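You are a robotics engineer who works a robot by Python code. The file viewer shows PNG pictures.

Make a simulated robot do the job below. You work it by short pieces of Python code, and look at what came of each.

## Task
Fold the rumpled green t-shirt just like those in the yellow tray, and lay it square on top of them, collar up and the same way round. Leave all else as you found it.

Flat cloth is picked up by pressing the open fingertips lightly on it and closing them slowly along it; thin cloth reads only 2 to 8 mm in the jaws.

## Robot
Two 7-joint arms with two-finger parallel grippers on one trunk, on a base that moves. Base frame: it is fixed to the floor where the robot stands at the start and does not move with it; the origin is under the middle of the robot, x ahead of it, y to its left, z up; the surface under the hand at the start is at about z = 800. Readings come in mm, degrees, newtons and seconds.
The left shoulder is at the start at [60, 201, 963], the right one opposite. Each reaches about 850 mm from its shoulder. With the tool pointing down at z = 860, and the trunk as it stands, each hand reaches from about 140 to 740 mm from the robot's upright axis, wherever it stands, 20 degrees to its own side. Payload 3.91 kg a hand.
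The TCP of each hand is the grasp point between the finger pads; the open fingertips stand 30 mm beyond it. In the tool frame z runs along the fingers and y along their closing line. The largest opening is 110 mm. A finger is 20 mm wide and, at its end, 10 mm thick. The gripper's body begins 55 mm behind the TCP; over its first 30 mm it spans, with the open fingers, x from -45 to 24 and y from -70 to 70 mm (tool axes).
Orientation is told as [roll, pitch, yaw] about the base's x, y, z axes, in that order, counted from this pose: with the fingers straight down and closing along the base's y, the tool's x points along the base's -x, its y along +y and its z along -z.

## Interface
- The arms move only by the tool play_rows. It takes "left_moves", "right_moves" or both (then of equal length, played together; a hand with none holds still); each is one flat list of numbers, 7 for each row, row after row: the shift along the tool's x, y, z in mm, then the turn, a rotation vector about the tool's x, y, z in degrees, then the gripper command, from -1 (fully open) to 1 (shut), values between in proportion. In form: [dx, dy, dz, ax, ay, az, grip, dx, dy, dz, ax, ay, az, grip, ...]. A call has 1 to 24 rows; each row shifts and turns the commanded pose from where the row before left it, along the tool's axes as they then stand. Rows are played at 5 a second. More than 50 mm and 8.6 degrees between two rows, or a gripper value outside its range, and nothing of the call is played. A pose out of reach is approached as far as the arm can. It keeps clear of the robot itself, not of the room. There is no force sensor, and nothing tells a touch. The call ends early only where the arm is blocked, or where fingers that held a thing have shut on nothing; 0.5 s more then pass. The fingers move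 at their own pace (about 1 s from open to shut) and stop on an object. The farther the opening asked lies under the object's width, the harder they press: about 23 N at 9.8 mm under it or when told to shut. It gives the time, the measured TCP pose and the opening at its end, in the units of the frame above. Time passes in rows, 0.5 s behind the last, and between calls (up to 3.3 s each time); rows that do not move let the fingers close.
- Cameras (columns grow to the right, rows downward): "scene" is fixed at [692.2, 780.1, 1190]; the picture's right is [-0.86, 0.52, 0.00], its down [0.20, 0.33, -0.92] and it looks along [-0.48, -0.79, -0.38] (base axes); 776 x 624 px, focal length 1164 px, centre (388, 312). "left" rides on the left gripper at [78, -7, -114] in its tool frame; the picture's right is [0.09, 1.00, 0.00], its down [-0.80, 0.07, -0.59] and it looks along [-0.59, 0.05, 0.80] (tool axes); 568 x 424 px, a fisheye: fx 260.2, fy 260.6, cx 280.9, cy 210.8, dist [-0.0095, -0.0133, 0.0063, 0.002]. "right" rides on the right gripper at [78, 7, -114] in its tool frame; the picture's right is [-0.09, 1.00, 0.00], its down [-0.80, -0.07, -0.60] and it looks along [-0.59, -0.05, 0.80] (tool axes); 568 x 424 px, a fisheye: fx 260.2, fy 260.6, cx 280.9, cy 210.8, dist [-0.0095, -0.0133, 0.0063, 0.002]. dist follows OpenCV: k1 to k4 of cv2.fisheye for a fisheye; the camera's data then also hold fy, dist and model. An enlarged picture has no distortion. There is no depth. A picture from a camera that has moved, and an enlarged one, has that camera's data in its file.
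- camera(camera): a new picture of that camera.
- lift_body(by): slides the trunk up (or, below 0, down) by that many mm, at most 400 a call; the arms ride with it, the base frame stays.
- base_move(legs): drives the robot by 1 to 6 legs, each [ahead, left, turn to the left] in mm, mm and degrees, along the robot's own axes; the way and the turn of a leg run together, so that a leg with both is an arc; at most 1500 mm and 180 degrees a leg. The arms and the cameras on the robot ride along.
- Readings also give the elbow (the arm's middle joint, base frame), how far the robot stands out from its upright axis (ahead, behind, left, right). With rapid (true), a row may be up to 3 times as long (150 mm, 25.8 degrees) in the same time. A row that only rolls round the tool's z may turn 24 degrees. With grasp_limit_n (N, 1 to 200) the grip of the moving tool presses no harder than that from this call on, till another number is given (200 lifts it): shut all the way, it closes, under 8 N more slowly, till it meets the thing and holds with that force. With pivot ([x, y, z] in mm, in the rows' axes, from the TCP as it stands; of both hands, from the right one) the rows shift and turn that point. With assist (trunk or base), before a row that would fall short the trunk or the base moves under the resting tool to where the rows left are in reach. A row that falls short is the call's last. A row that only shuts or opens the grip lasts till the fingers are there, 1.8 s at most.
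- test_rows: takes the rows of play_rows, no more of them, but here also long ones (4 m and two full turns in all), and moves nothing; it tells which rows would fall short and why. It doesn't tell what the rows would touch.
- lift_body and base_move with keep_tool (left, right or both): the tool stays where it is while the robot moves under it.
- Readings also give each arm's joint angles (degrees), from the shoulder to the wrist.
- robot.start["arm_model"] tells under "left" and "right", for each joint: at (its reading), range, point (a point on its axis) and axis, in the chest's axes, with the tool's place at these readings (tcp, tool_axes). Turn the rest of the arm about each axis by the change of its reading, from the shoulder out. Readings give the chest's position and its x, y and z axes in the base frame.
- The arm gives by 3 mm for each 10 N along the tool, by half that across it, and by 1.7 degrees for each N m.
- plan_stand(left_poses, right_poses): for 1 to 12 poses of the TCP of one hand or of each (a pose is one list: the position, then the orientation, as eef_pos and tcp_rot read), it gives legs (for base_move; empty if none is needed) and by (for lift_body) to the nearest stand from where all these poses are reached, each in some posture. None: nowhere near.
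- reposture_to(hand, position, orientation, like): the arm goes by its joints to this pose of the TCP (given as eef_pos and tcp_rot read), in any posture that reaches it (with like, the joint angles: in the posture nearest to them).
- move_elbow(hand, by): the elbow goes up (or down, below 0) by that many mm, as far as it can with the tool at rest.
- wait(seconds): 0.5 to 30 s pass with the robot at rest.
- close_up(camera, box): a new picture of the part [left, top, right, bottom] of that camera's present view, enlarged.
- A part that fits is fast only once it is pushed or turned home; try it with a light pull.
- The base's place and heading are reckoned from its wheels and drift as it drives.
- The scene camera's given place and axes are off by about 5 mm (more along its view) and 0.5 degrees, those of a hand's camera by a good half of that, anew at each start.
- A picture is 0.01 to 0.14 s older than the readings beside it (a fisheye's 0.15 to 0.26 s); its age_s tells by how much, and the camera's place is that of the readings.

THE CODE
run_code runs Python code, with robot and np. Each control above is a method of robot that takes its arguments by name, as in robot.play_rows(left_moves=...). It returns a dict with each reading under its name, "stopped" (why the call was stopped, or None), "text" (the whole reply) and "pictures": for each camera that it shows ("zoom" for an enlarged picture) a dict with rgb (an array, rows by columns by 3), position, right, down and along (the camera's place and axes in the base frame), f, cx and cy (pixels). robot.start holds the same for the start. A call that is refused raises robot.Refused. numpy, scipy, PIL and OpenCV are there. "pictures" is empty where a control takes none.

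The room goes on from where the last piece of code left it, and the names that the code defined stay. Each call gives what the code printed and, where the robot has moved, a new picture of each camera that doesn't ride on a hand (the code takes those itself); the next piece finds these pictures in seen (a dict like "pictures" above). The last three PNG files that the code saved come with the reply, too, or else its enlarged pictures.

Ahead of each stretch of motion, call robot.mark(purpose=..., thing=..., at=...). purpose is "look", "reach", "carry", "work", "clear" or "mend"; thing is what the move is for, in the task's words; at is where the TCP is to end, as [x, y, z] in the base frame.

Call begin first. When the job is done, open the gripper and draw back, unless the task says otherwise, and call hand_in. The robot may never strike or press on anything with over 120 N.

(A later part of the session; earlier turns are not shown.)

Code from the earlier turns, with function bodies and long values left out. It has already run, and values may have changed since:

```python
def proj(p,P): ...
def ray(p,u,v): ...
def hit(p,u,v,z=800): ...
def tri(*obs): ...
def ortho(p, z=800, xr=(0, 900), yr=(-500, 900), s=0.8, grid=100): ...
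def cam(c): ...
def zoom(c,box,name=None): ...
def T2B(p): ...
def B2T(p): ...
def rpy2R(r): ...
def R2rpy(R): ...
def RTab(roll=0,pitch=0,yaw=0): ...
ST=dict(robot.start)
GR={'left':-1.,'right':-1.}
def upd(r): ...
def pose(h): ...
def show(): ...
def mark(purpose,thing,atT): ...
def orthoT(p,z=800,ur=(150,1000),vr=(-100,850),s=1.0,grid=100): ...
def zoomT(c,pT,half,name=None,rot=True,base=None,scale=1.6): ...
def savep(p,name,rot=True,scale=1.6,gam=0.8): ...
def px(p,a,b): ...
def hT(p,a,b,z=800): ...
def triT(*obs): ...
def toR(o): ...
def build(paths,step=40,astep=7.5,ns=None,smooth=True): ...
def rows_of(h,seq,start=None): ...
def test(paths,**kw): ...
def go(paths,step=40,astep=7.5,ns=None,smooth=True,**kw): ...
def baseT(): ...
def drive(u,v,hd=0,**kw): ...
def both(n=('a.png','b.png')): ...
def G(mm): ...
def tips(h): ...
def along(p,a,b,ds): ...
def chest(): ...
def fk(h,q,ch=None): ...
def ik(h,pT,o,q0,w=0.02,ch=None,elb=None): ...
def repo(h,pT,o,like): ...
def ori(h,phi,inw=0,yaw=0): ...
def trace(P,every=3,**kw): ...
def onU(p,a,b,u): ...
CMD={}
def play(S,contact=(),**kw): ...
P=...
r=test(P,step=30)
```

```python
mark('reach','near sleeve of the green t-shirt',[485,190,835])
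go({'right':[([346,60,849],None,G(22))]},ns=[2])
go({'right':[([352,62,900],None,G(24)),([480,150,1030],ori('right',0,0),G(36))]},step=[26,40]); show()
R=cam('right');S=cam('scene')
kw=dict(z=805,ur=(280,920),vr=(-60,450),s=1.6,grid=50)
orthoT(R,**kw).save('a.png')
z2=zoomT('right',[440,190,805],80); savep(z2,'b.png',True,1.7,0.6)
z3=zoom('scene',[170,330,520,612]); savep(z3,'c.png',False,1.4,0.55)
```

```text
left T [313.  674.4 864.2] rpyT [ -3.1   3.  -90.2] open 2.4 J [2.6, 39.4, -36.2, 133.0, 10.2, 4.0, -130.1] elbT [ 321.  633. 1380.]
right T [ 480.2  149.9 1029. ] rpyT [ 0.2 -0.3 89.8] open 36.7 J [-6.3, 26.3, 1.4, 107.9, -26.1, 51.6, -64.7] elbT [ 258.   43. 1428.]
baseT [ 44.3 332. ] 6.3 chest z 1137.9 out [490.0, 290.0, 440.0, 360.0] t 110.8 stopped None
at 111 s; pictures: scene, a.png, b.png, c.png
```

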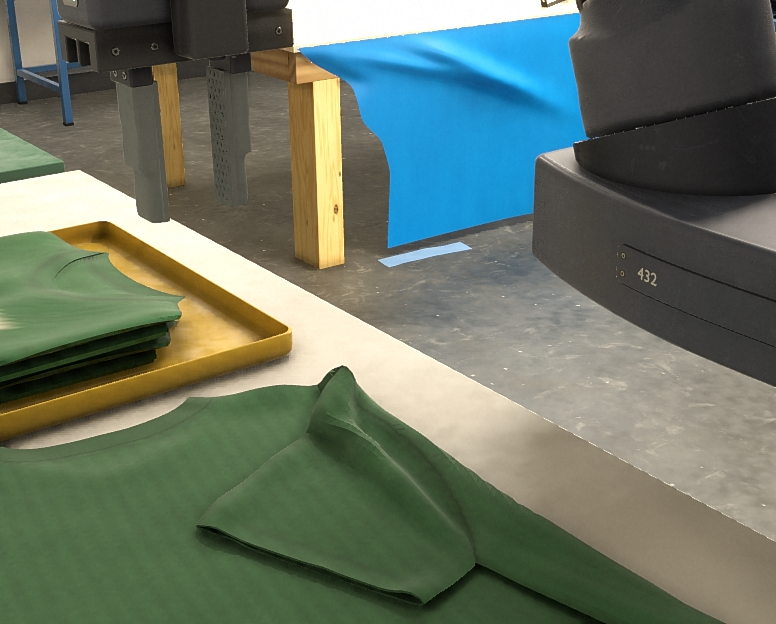

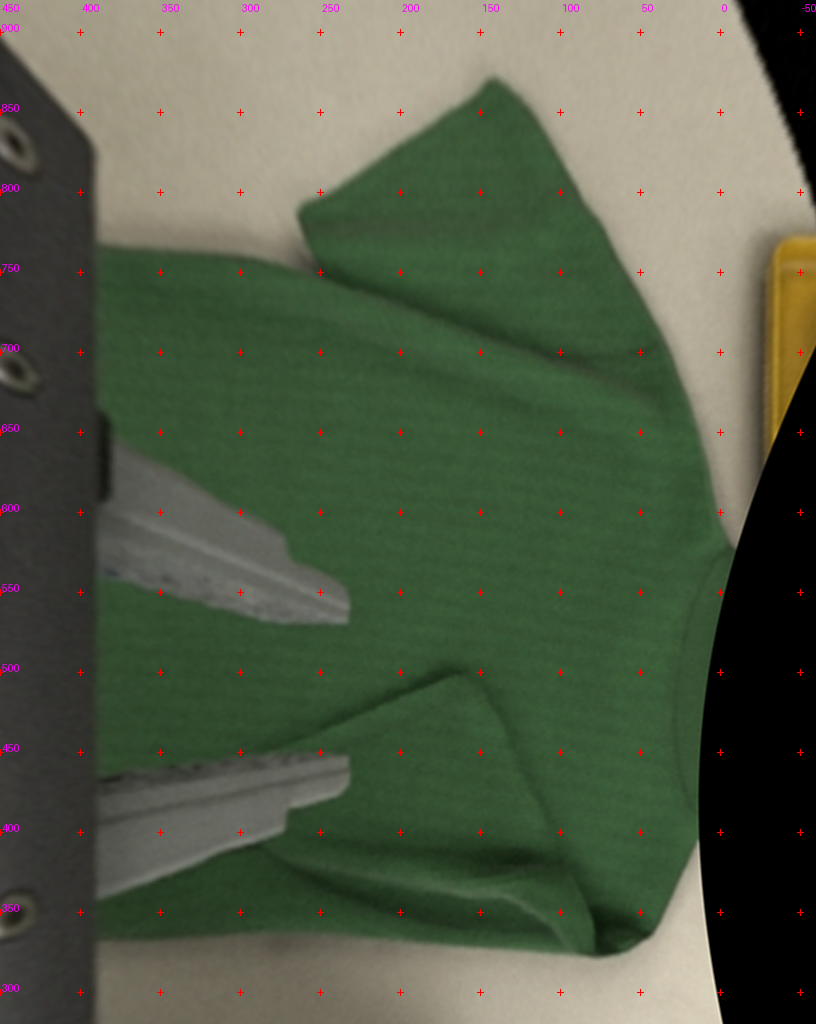

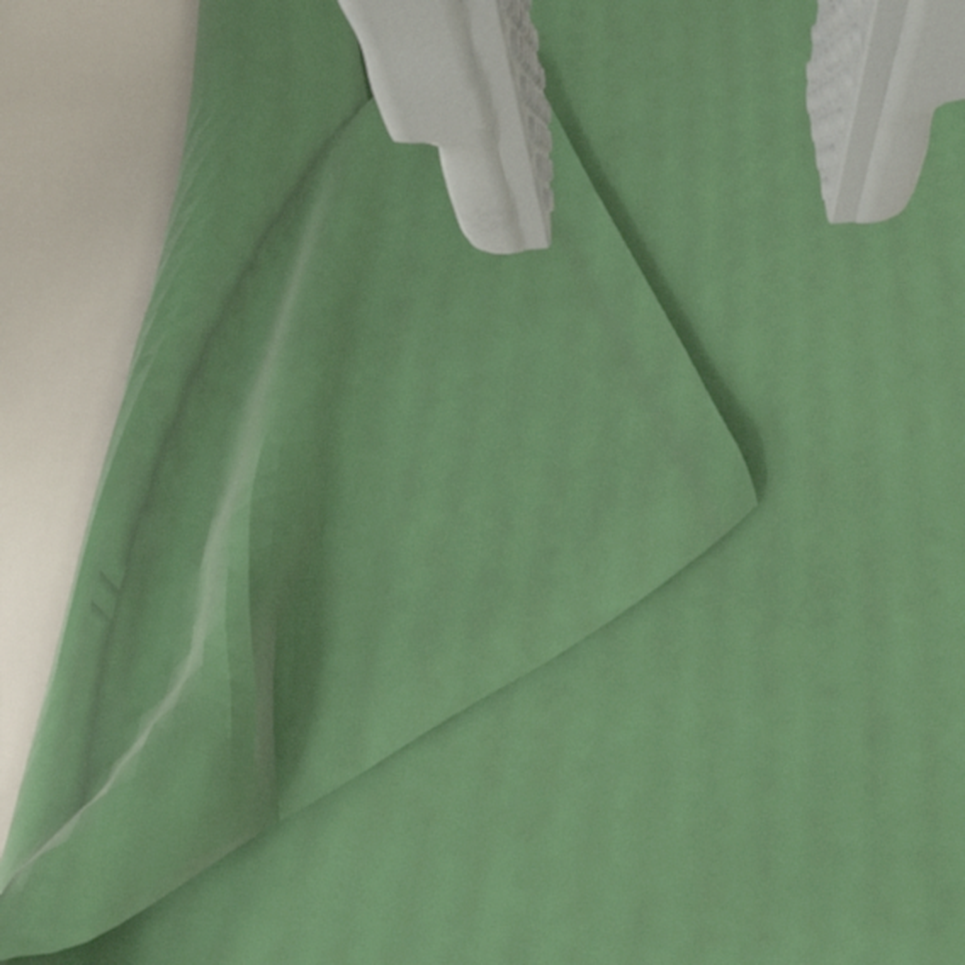

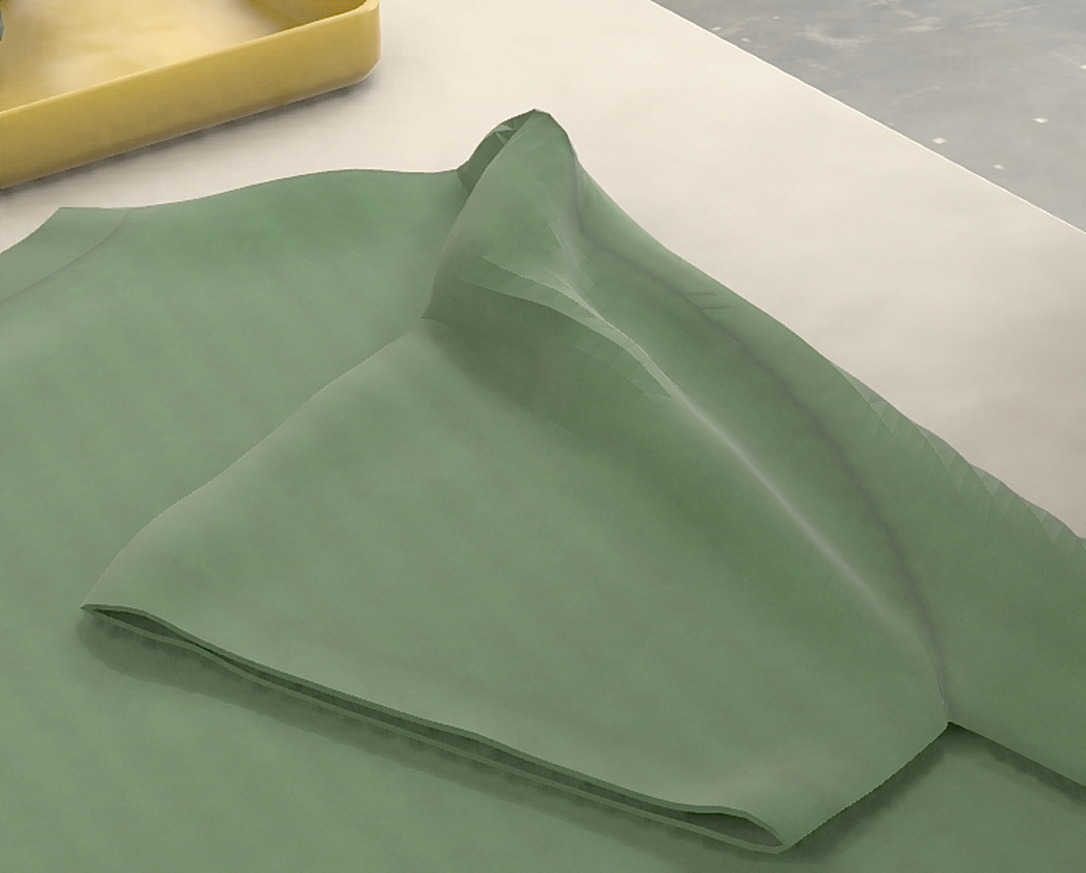

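```python
print(triT((z3,82,607),(z2,757,503)))
go({'right':[([475,181,870],ori('right',0,0,20),G(38)),([475,181,842],None,None),([475,181,833.5],None,None)]},step=[40,20,6]); show()
z2=zoomT('right',[475,181,805],80); savep(z2,'a.png',True,1.4,0.6)
go({'right':[([475,181,833.5],None,1)]},ns=[3],contact=('right',)); show()
z2=zoomT('right',[475,181,805],80); savep(z2,'b.png',True,1.4,0.6)
z3=zoom('scene',[130,400,410,624]); savep(z3,'c.png',False,1.2,0.55)
```

```text
(array([499.7, 157.1, 802.7]), array([0.5, 0.5]))
left T [313.4 674.6 863.9] rpyT [ -3.1   2.9 -90.2] open 2.4 J [2.4, 39.3, -36.3, 133.0, 10.2, 4.1, -130.1] elbT [ 321.  633. 1380.]
right T [475.1 180.  834.3] rpyT [  0.3   0.2 110.1] open 36.6 J [-7.0, 55.7, -6.4, 108.3, -41.8, 22.9, -66.9] elbT [ 385.   99. 1328.]
baseT [ 44.3 332. ] 6.3 chest z 1137.1 out [490.0, 290.0, 440.0, 290.0] t 112.9 stopped None
left T [313.4 674.7 863.9] rpyT [ -3.    2.9 -90.2] open 2.4 J [2.4, 39.4, -36.3, 133.0, 10.2, 4.1, -130.1] elbT [ 321.  633. 1380.]
right T [475.6 180.3 834.3] rpyT [  0.6   0.5 110.2] open 4.1 J [-7.2, 55.8, -6.3, 107.9, -41.7, 23.6, -66.9] elbT [ 386.  100. 1328.]
baseT [ 44.3 332. ] 6.3 chest z 1137.1 out [490.0, 290.0, 440.0, 290.0] t 115.4 stopped None
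at 115 s; pictures: scene, a.png, b.png, c.png
```

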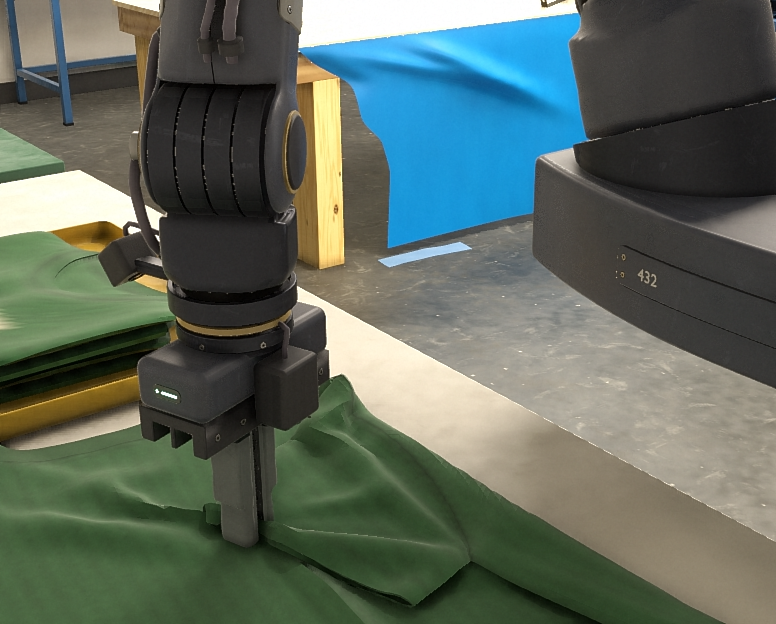

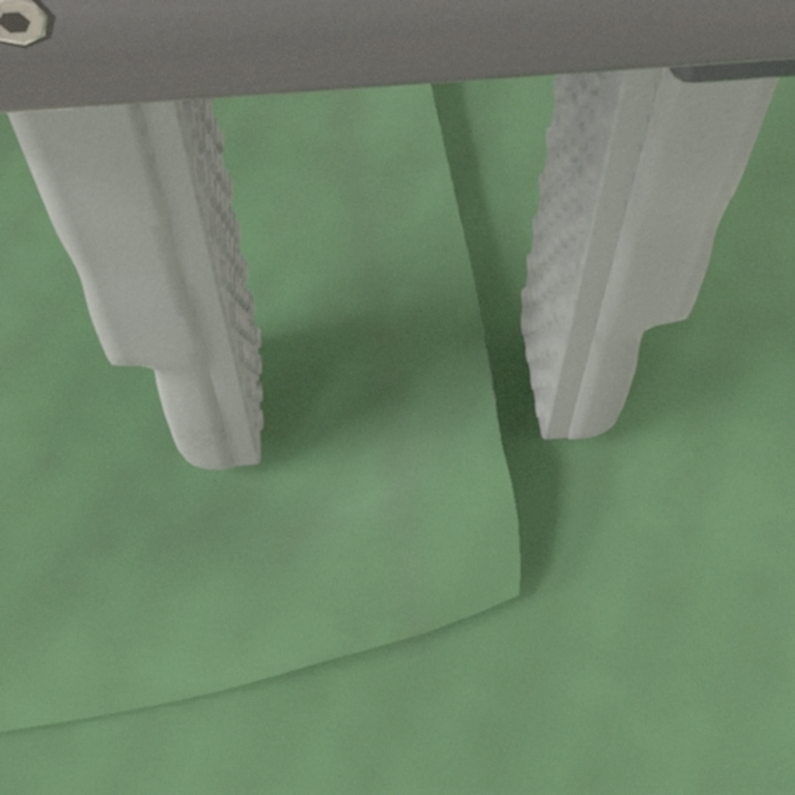

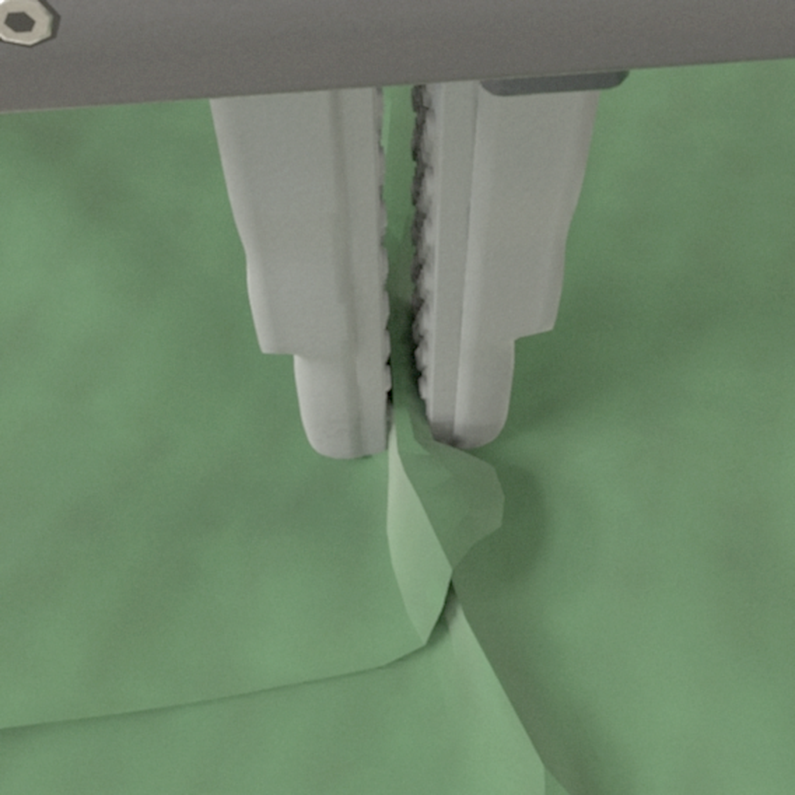

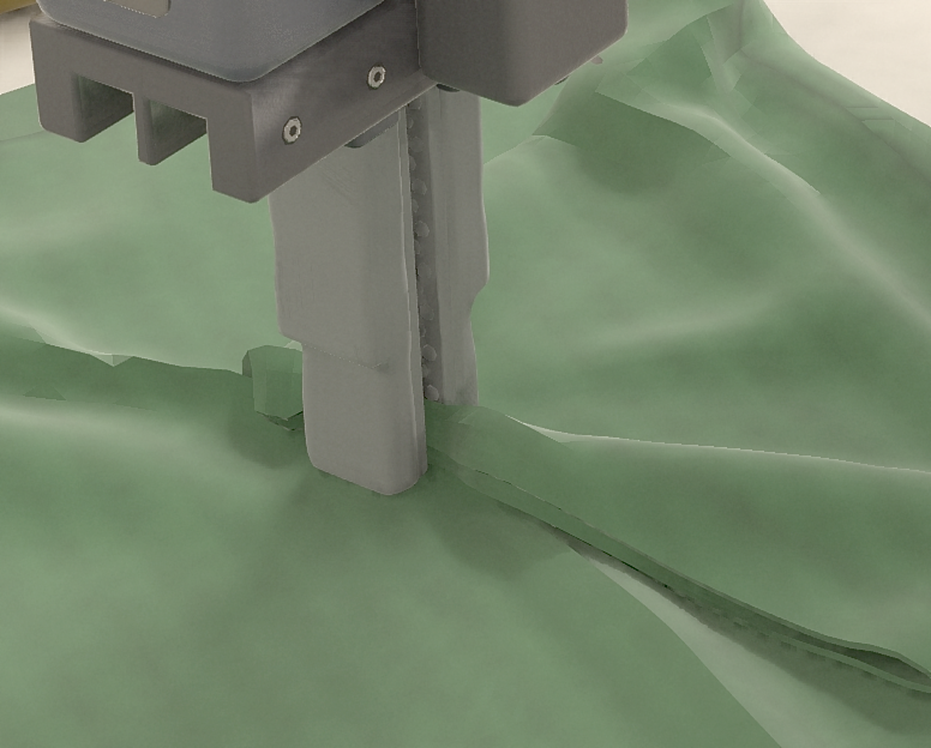

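```python
mark('work','near sleeve of the green t-shirt',[480,181,858])
go({'right':[([478,181,858],None,None)]},step=13,contact=('right',)); show()
z2=zoomT('right',[478,181,825],80); savep(z2,'b.png',True,1.4,0.6)
z3=zoom('scene',[110,380,410,624]); savep(z3,'c.png',False,1.2,0.55)
```

```text
left T [313.5 674.6 863.9] rpyT [ -3.1   2.9 -90.2] open 2.4 J [2.4, 39.3, -36.3, 133.0, 10.2, 4.2, -130.1] elbT [ 321.  633. 1380.]
right T [477.9 180.1 858.2] rpyT [  0.6   0.5 110.2] open 4.1 J [-6.9, 52.0, -4.4, 108.7, -40.5, 27.1, -68.3] elbT [ 373.   91. 1344.]
baseT [ 44.3 332. ] 6.3 chest z 1137.0 out [490.0, 290.0, 440.0, 300.0] t 116.3 stopped None
at 116 s; pictures: scene, b.png, c.png
```

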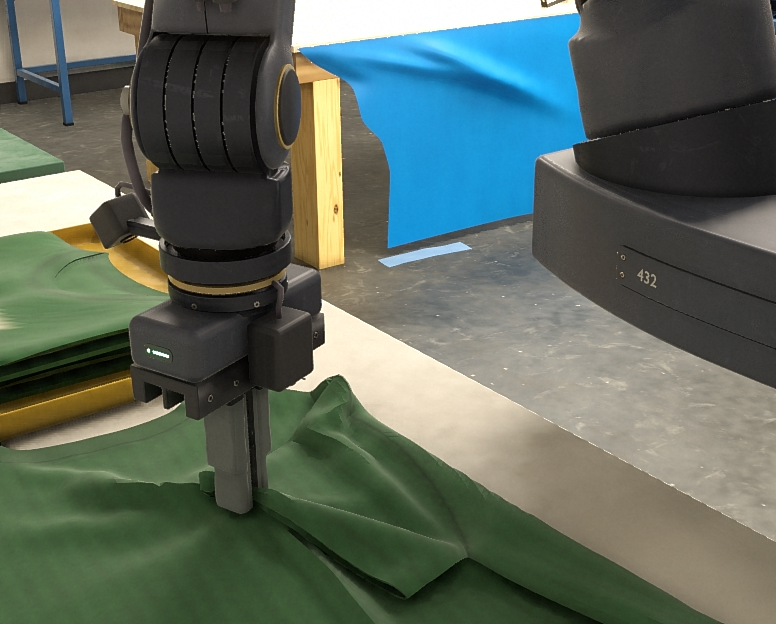

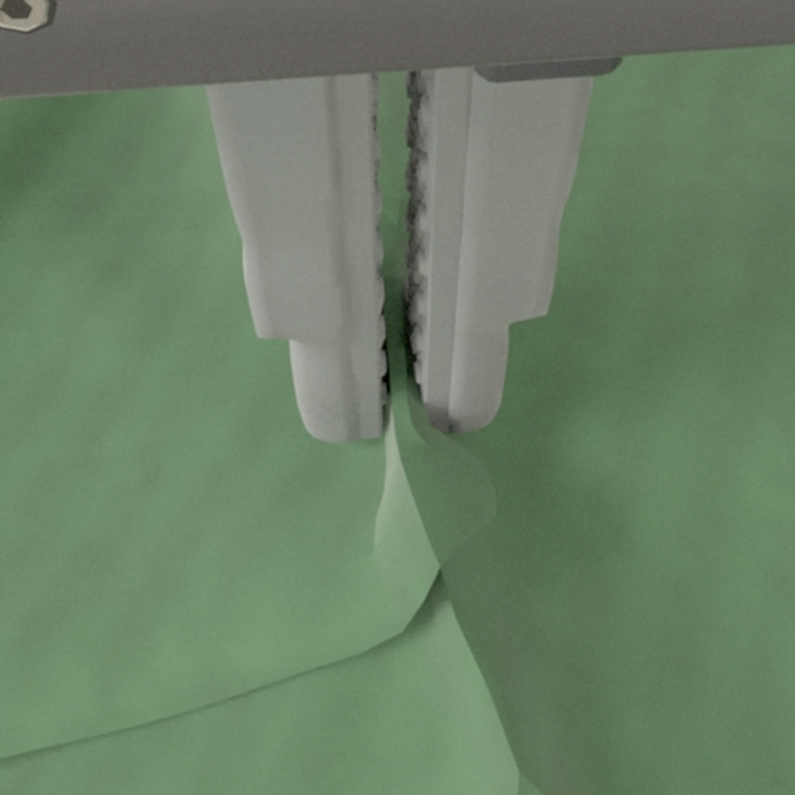

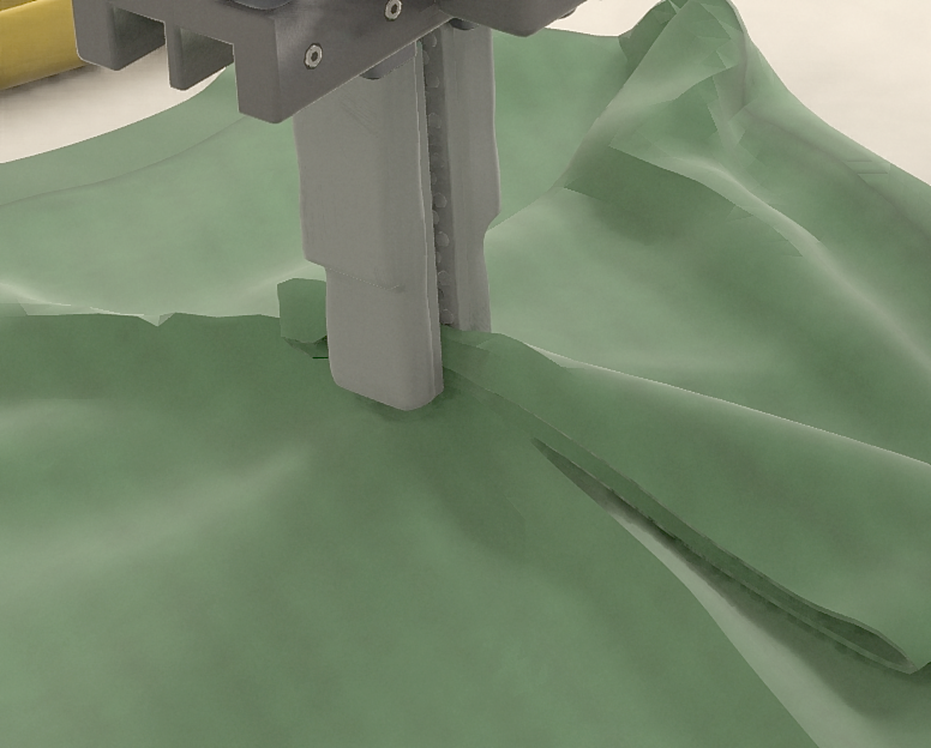

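```python
n=np.array([np.cos(np.radians(20)),np.sin(np.radians(20)),0]); c=np.array([475,181,833.5])
mark('mend','near sleeve of the green t-shirt',c+10*n)
go({'right':[(c,None,None)]},step=13,contact=('right',))
go({'right':[(c+1*n,None,G(16)),(c+4*n,None,G(26)),(c+8*n,None,G(34)),(c+10*n,None,G(34))]},ns=[1,1,1,1],smooth=False,contact=('right',)); 
go({'right':[(c+10*n+[0,0,5],None,None)]},ns=[1],contact=('right',)); show()
z2=zoomT('right',[482,184,808],80); savep(z2,'b.png',True,1.4,0.6)
z3=zoom('scene',[110,380,410,624]); savep(z3,'c.png',False,1.2,0.55)
```

```text
left T [313.5 674.6 863.9] rpyT [ -3.1   3.  -90.2] open 2.4 J [2.4, 39.3, -36.3, 133.0, 10.2, 4.2, -130.1] elbT [ 321.  633. 1380.]
right T [484.9 183.6 838.2] rpyT [  0.8   0.7 110.6] open 34.0 J [-6.8, 55.8, -4.9, 106.0, -41.3, 26.0, -67.8] elbT [ 386.   98. 1327.]
baseT [ 44.3 332. ] 6.3 chest z 1137.0 out [500.0, 290.0, 440.0, 300.0] t 119.2 stopped None
at 119 s; pictures: scene, b.png, c.png
```

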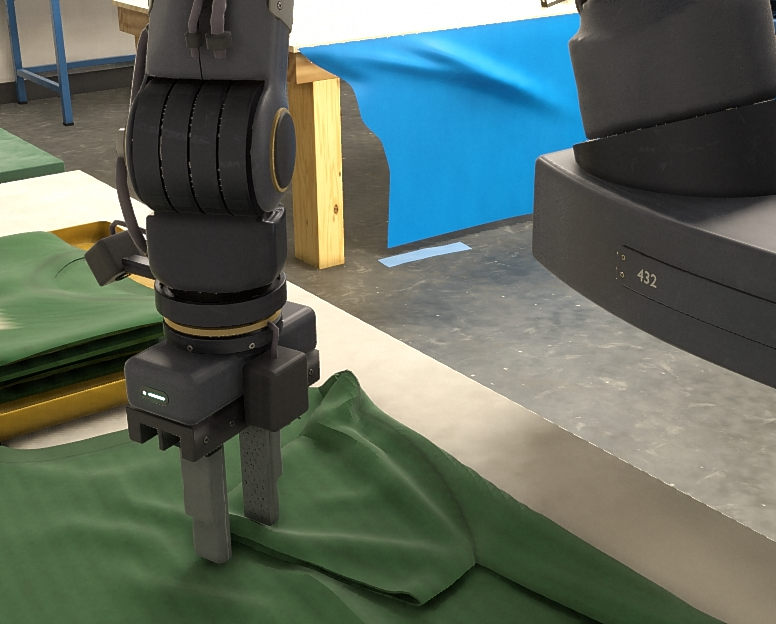

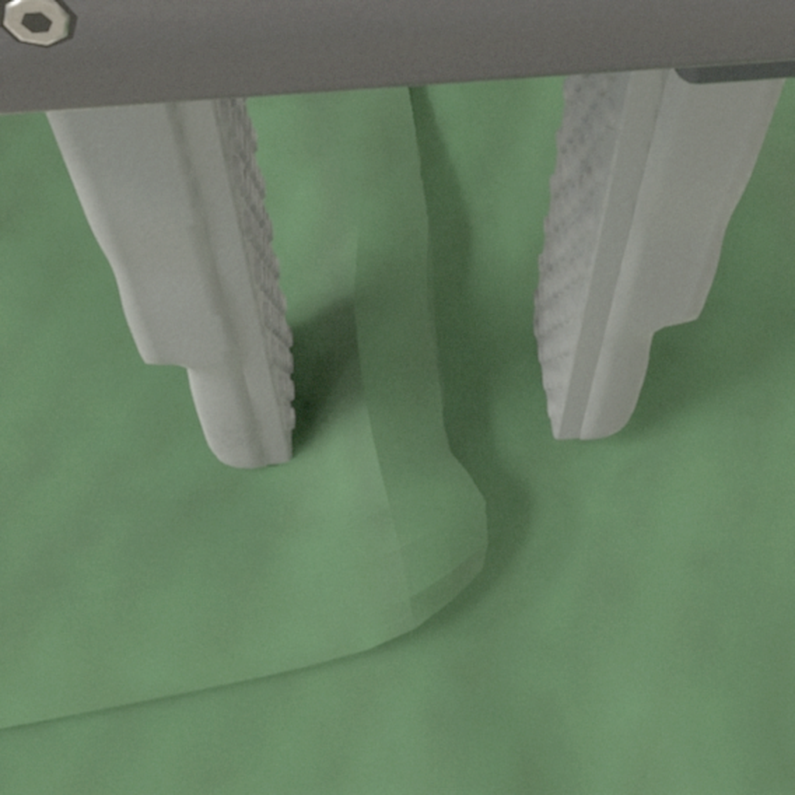

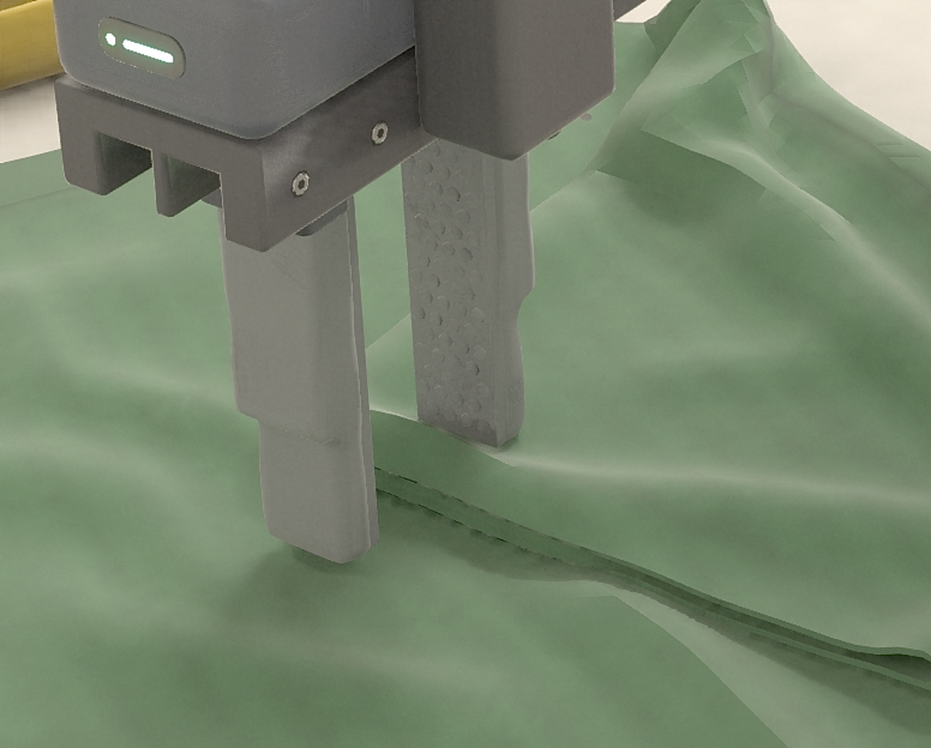

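```python
c2=c+6*n+[0,0,2.6]
mark('reach','near sleeve of the green t-shirt',c2)
go({'right':[(c2,None,None)]},ns=[1],contact=('right',))
go({'right':[(c2,None,1)]},ns=[2],contact=('right',)); show()
z2=zoomT('right',[482,184,808],80); savep(z2,'a.png',True,1.4,0.6)
if ST['right_opening']>1:
    go({'right':[(c2+[3,0,22],None,1)]},ns=[2],contact=('right',)); show()
z2=zoomT('right',[482,184,825],80); savep(z2,'b.png',True,1.4,0.6)
z3=zoom('scene',[110,380,410,624]); savep(z3,'c.png',False,1.2,0.55)
```

```text
left T [313.5 674.6 863.8] rpyT [ -3.1   2.9 -90.2] open 2.4 J [2.4, 39.3, -36.3, 133.0, 10.2, 4.2, -130.1] elbT [ 321.  633. 1380.]
right T [481.1 182.2 836.2] rpyT [  0.9   0.7 111. ] open 4.6 J [-6.8, 55.9, -5.2, 106.7, -41.7, 25.4, -67.9] elbT [ 386.   98. 1326.]
baseT [ 44.3 332. ] 6.3 chest z 1137.0 out [500.0, 290.0, 440.0, 300.0] t 120.9 stopped None
left T [313.5 674.6 863.8] rpyT [ -3.1   2.9 -90.2] open 2.4 J [2.4, 39.3, -36.3, 133.0, 10.2, 4.2, -130.1] elbT [ 321.  633. 1380.]
right T [483.7 182.3 857.6] rpyT [  0.9   0.6 111. ] open 4.6 J [-6.5, 52.6, -3.5, 107.2, -40.5, 28.5, -69.2] elbT [ 375.   90. 1340.]
baseT [ 44.3 332. ] 6.3 chest z 1137.0 out [500.0, 290.0, 440.0, 300.0] t 121.8 stopped None
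at 122 s; pictures: scene, a.png, b.png, c.png
```

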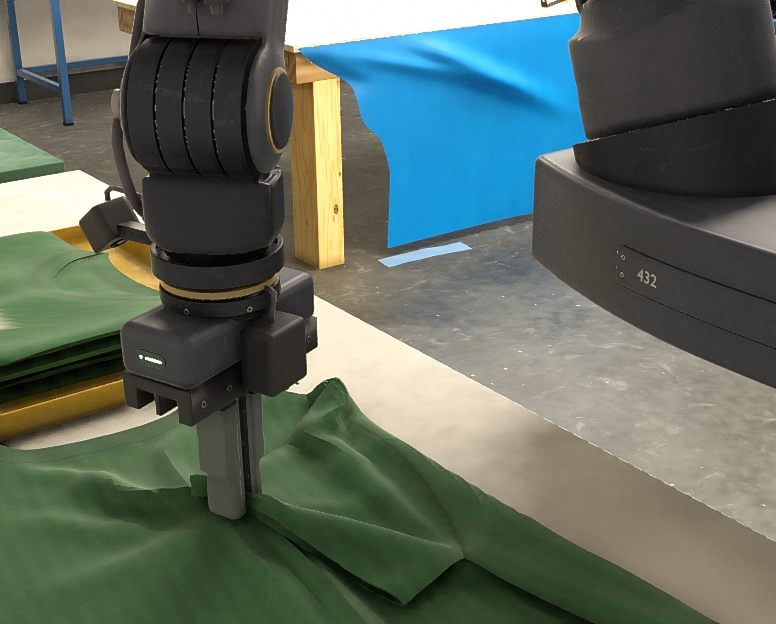

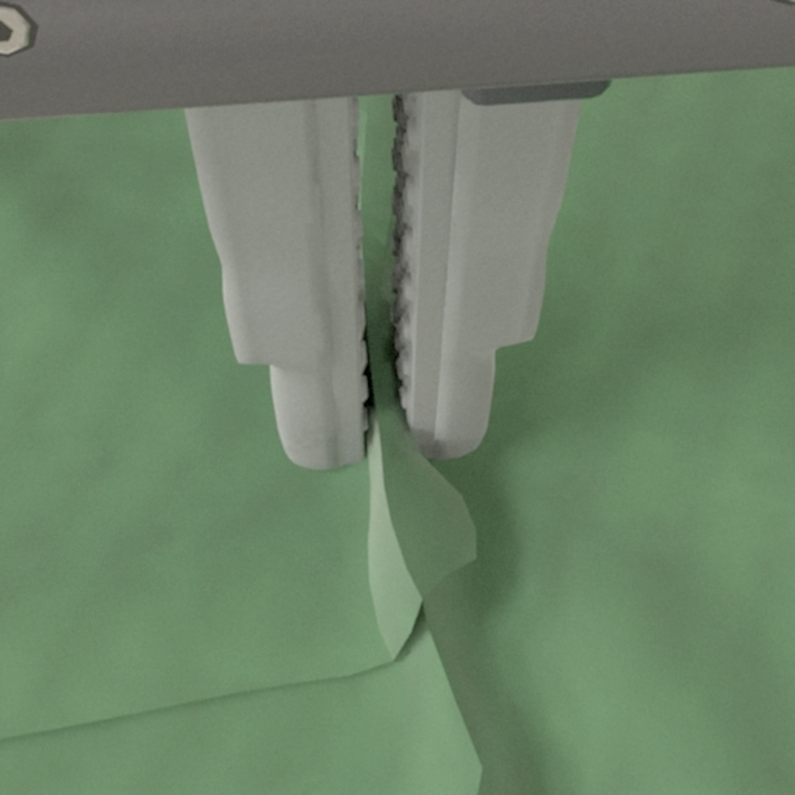

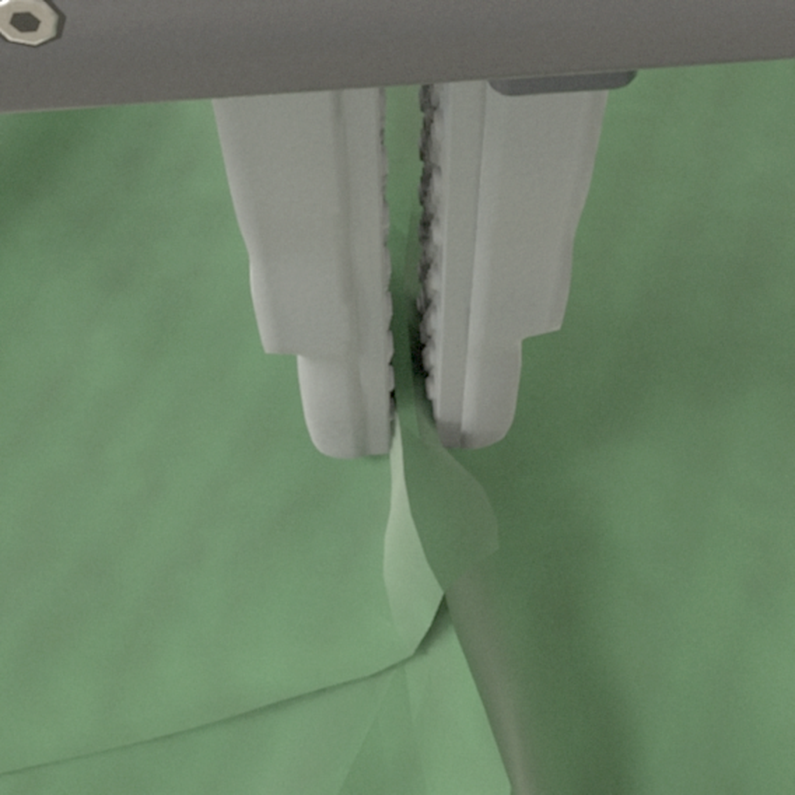

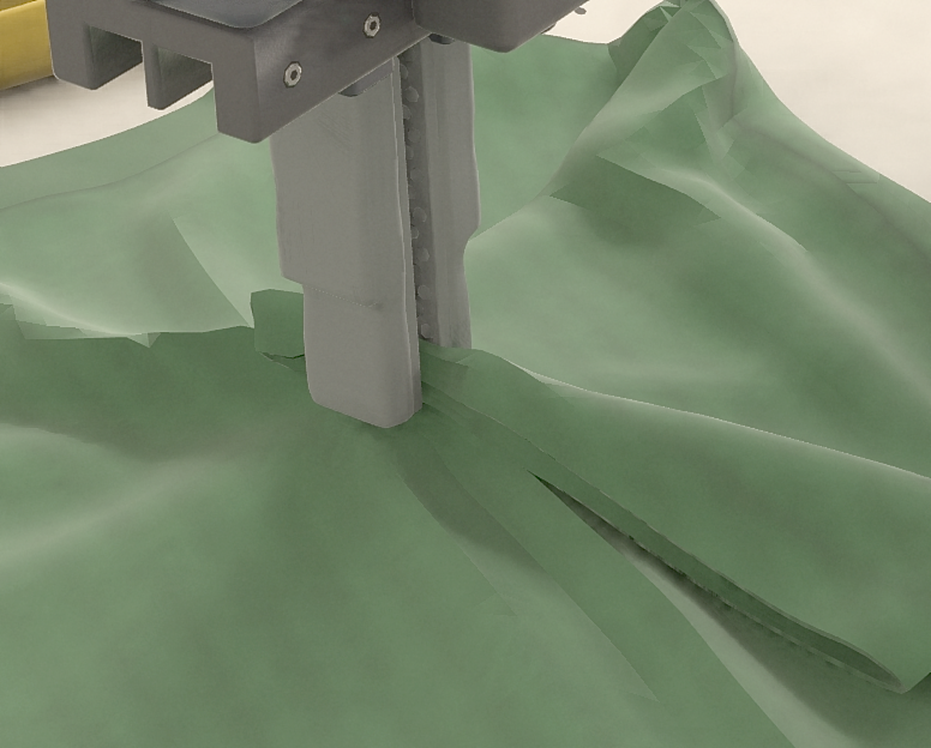

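```python
c3=c+6*n
mark('mend','near sleeve of the green t-shirt',[470,182,833])
go({'right':[(c3,ori('right',0,0,20),None)]},step=13)
go({'right':[(c3,None,G(16)),(c3+1*n,None,G(28)),(c3+2*n,None,G(38)),(c3+2*n,None,G(38))]},ns=[1,1,1,1],smooth=False,contact=('right',))
go({'right':[([480,183,856],ori('right',0,0,10),G(34)),([468,180,868],[0,0,21],G(28))]},step=20,astep=8); show()
z2=zoomT('right',[475,180,806],80); savep(z2,'b.png',True,1.6,0.6)
z3=zoom('scene',[110,380,410,624]); savep(z3,'c.png',False,1.2,0.55)
```

```text
left T [313.4 674.6 863.9] rpyT [ -3.1   3.  -90.2] open 2.4 J [2.4, 39.4, -36.3, 133.0, 10.2, 4.2, -130.1] elbT [ 321.  633. 1380.]
right T [468.4 180.4 867.8] rpyT [ 0.2  0.3 21.3] open 27.0 J [-20.8, 52.2, -21.5, 111.2, -8.0, 21.5, -6.7] elbT [ 358.  150. 1364.]
baseT [ 44.3 332. ] 6.3 chest z 1137.0 out [470.0, 290.0, 440.0, 290.0] t 127.1 stopped None
at 127 s; pictures: scene, b.png, c.png
```

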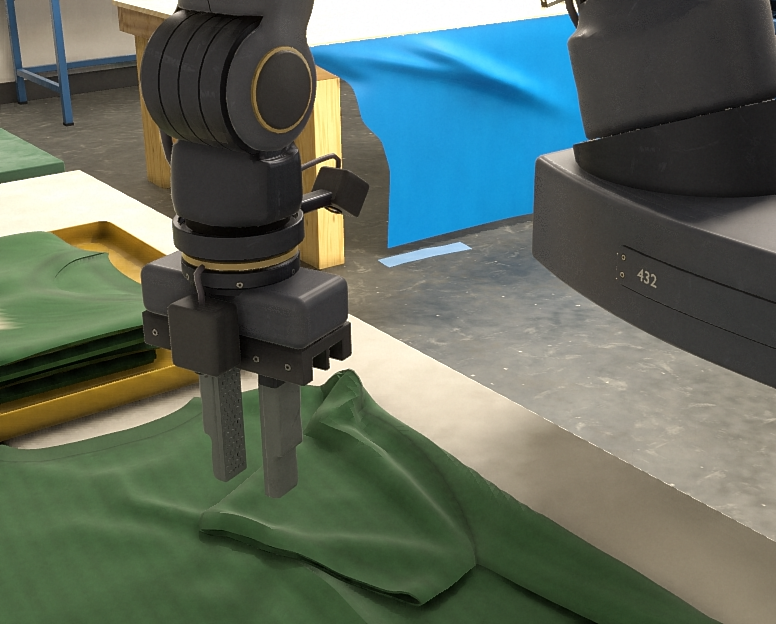

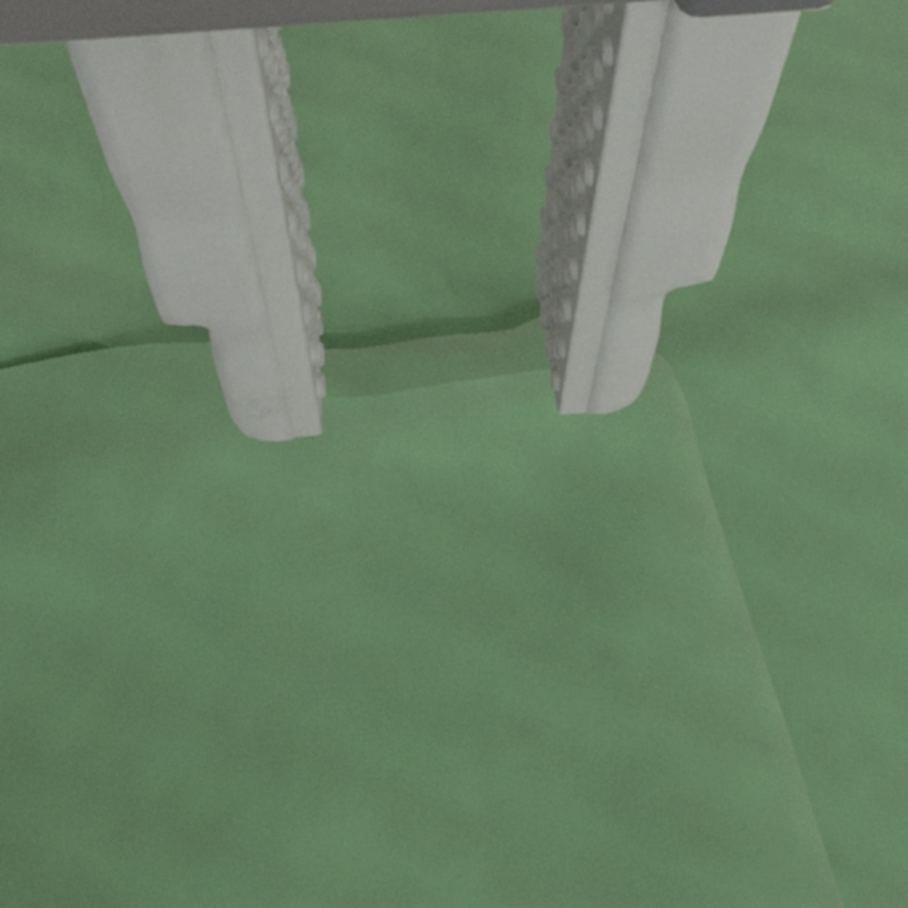

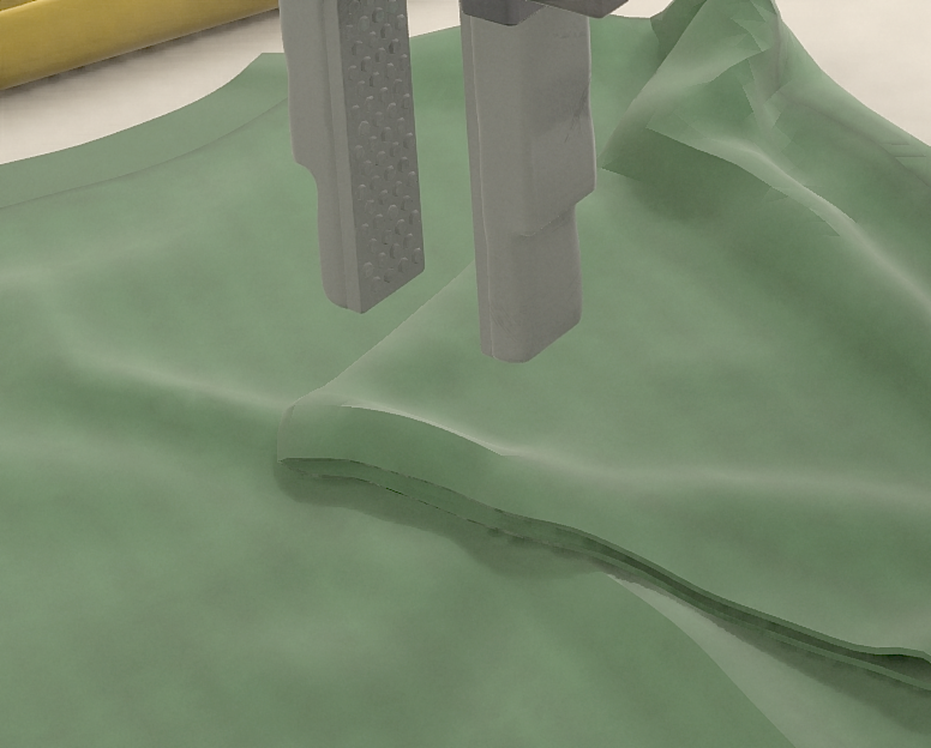

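```python
A=hT(z2,690,420,808);B=hT(z2,830,880,806);C=hT(z2,330,348,808);print(A,B,C,hT(z2,100,350,808))
t=np.array([-np.sin(np.radians(21)),np.cos(np.radians(21)),0]); n=np.array([np.cos(np.radians(21)),np.sin(np.radians(21)),0])
# 20 mm in from the cuff edge, 28 mm in from the top edge
a=(C@n)-20; b=(A@t)+27
c=a*n+b*t; c[2]=835; print(c)
mark('reach','near sleeve of the green t-shirt',c)
go({'right':[(c+[0,0,10],[0,0,21],G(26)),(c,None,None)]},step=[15,6])
z2=zoomT('right',c-[0,0,28],80); savep(z2,'a.png',True,1.4,0.6)
go({'right':[(c,None,1)]},ns=[2],contact=('right',)); show()
if ST['right_opening']>1:
    go({'right':[(c+[3,0,22],None,1)]},ns=[2],contact=('right',)); show()
z2=zoomT('right',c-[0,0,10],80); savep(z2,'b.png',True,1.4,0.6)
z3=zoom('scene',[110,380,410,624]); savep(z3,'c.png',False,1.2,0.55)
```

```text
[483.2 146.7 808. ] [429.7 120.6 806. ] [479.9 200.4 808. ] [470.  233.4 808. ]
[469.94242465 170.53180846 835.        ]
left T [313.4 674.7 863.8] rpyT [ -3.1   2.9 -90.2] open 2.4 J [2.4, 39.4, -36.3, 133.0, 10.2, 4.2, -130.1] elbT [ 321.  633. 1380.]
right T [469.8 170.2 835. ] rpyT [-0.2 -0.  20.7] open 2.4 J [-17.6, 57.1, -21.3, 109.9, -8.2, 16.8, -7.2] elbT [ 379.  150. 1339.]
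baseT [ 44.3 332. ] 6.3 chest z 1137.0 out [470.0, 290.0, 440.0, 290.0] t 130.0 stopped None
left T [313.4 674.7 863.8] rpyT [ -3.1   2.9 -90.2] open 2.4 J [2.4, 39.3, -36.3, 133.0, 10.2, 4.2, -130.0] elbT [ 321.  633. 1380.]
right T [472.6 170.2 856.3] rpyT [-0.2 -0.  20.7] open 2.4 J [-18.9, 53.7, -21.6, 110.4, -8.4, 19.9, -7.3] elbT [ 366.  147. 1355.]
baseT [ 44.3 332. ] 6.3 chest z 1137.0 out [470.0, 290.0, 440.0, 290.0] t 131.0 stopped None
at 131 s; pictures: scene, a.png, b.png, c.png
```

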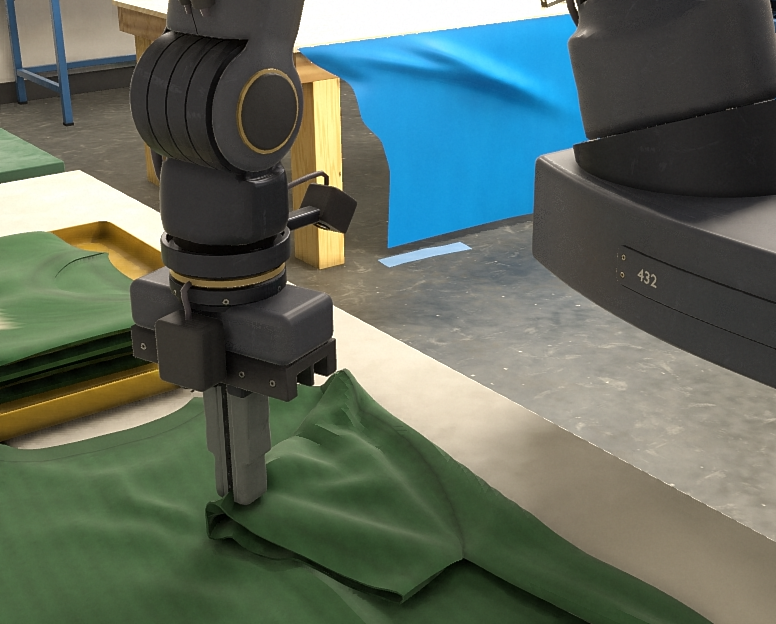

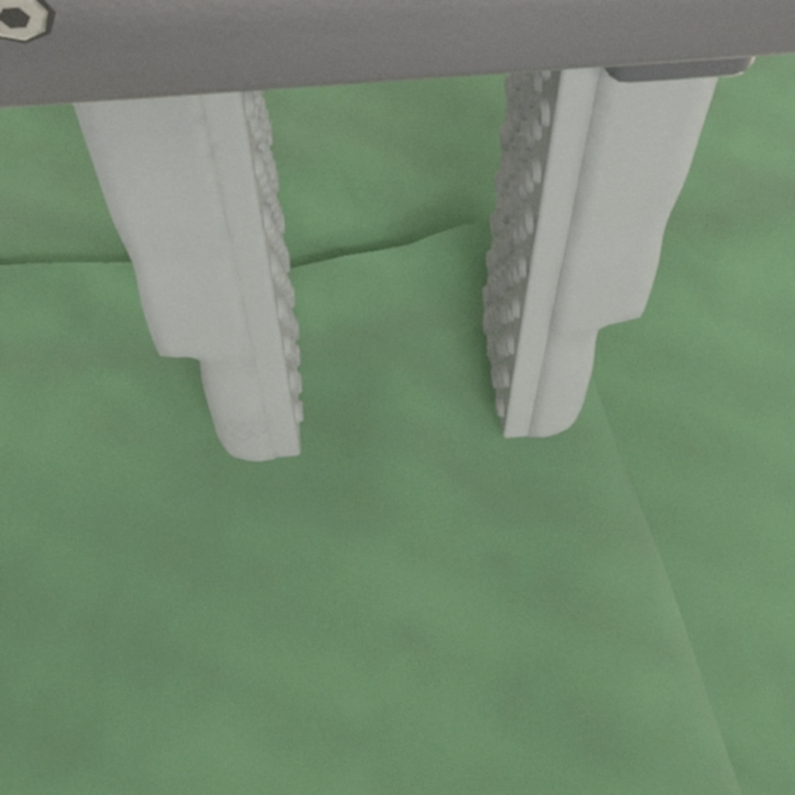

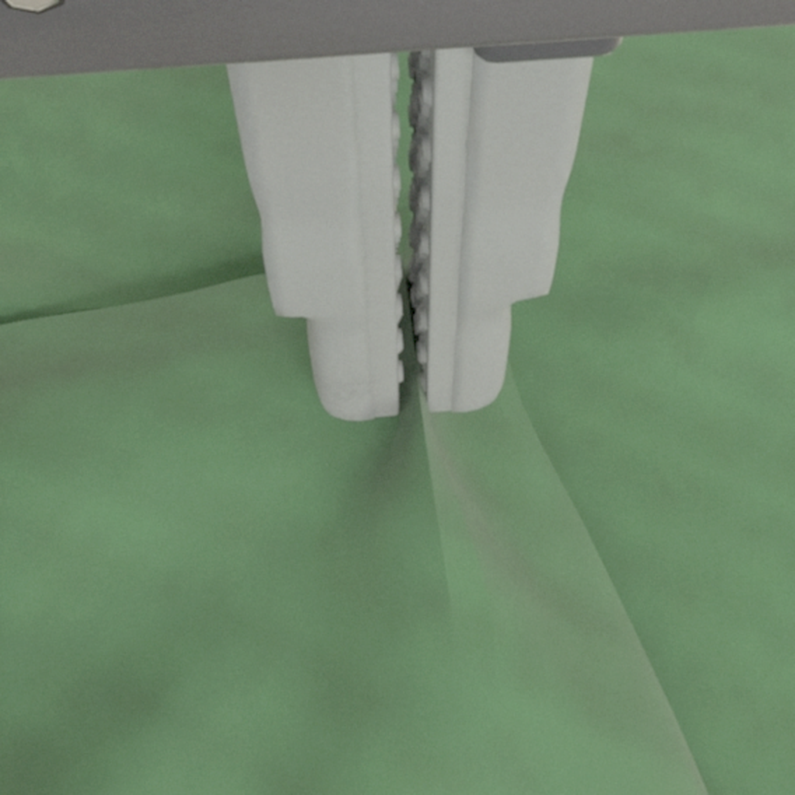

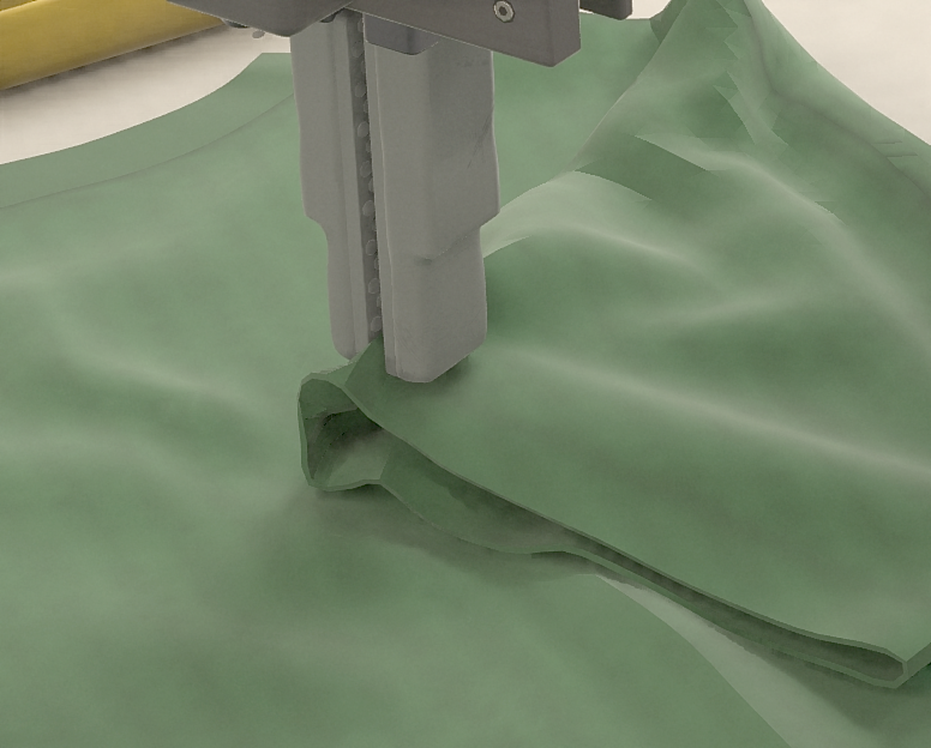

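```python
mark('work','near side of the green t-shirt',[485,659,836])
P={'left':[([352,672,895],ori('left',-6,-3)),([410,667,905],ori('left',-12,-2)),([474,661,856],ori('left',-20,0))],
   'right':[([492,169,878],[0,0,18]),([518,168,880],[0,0,15]),([548,167,856],[0,0,12])]}
go(P,step=20); show()
L=cam('left');R=cam('right');S=cam('scene')
kw=dict(z=806,ur=(280,800),vr=(-60,740),s=1.3,grid=50)
orthoT(L,**kw).save('a.png');orthoT(R,**kw).save('b.png');orthoT(S,**kw).save('c.png')
```

```text
left T [473.7 660.7 856. ] rpyT [-19.7  -0.1 -90. ] open 2.4 J [-8.2, 60.9, -41.9, 90.1, 14.2, 51.5, -116.7] elbT [ 400.  551. 1307.]
right T [548.8 166.6 856.5] rpyT [-0.1  0.  11.9] open 2.4 J [-15.6, 58.6, -21.0, 93.6, -4.4, 30.9, -3.9] elbT [ 386.  144. 1330.]
baseT [ 44.3 332. ] 6.3 chest z 1137.8 out [560.0, 290.0, 430.0, 290.0] t 133.7 stopped None
at 134 s; pictures: scene, a.png, b.png, c.png
```

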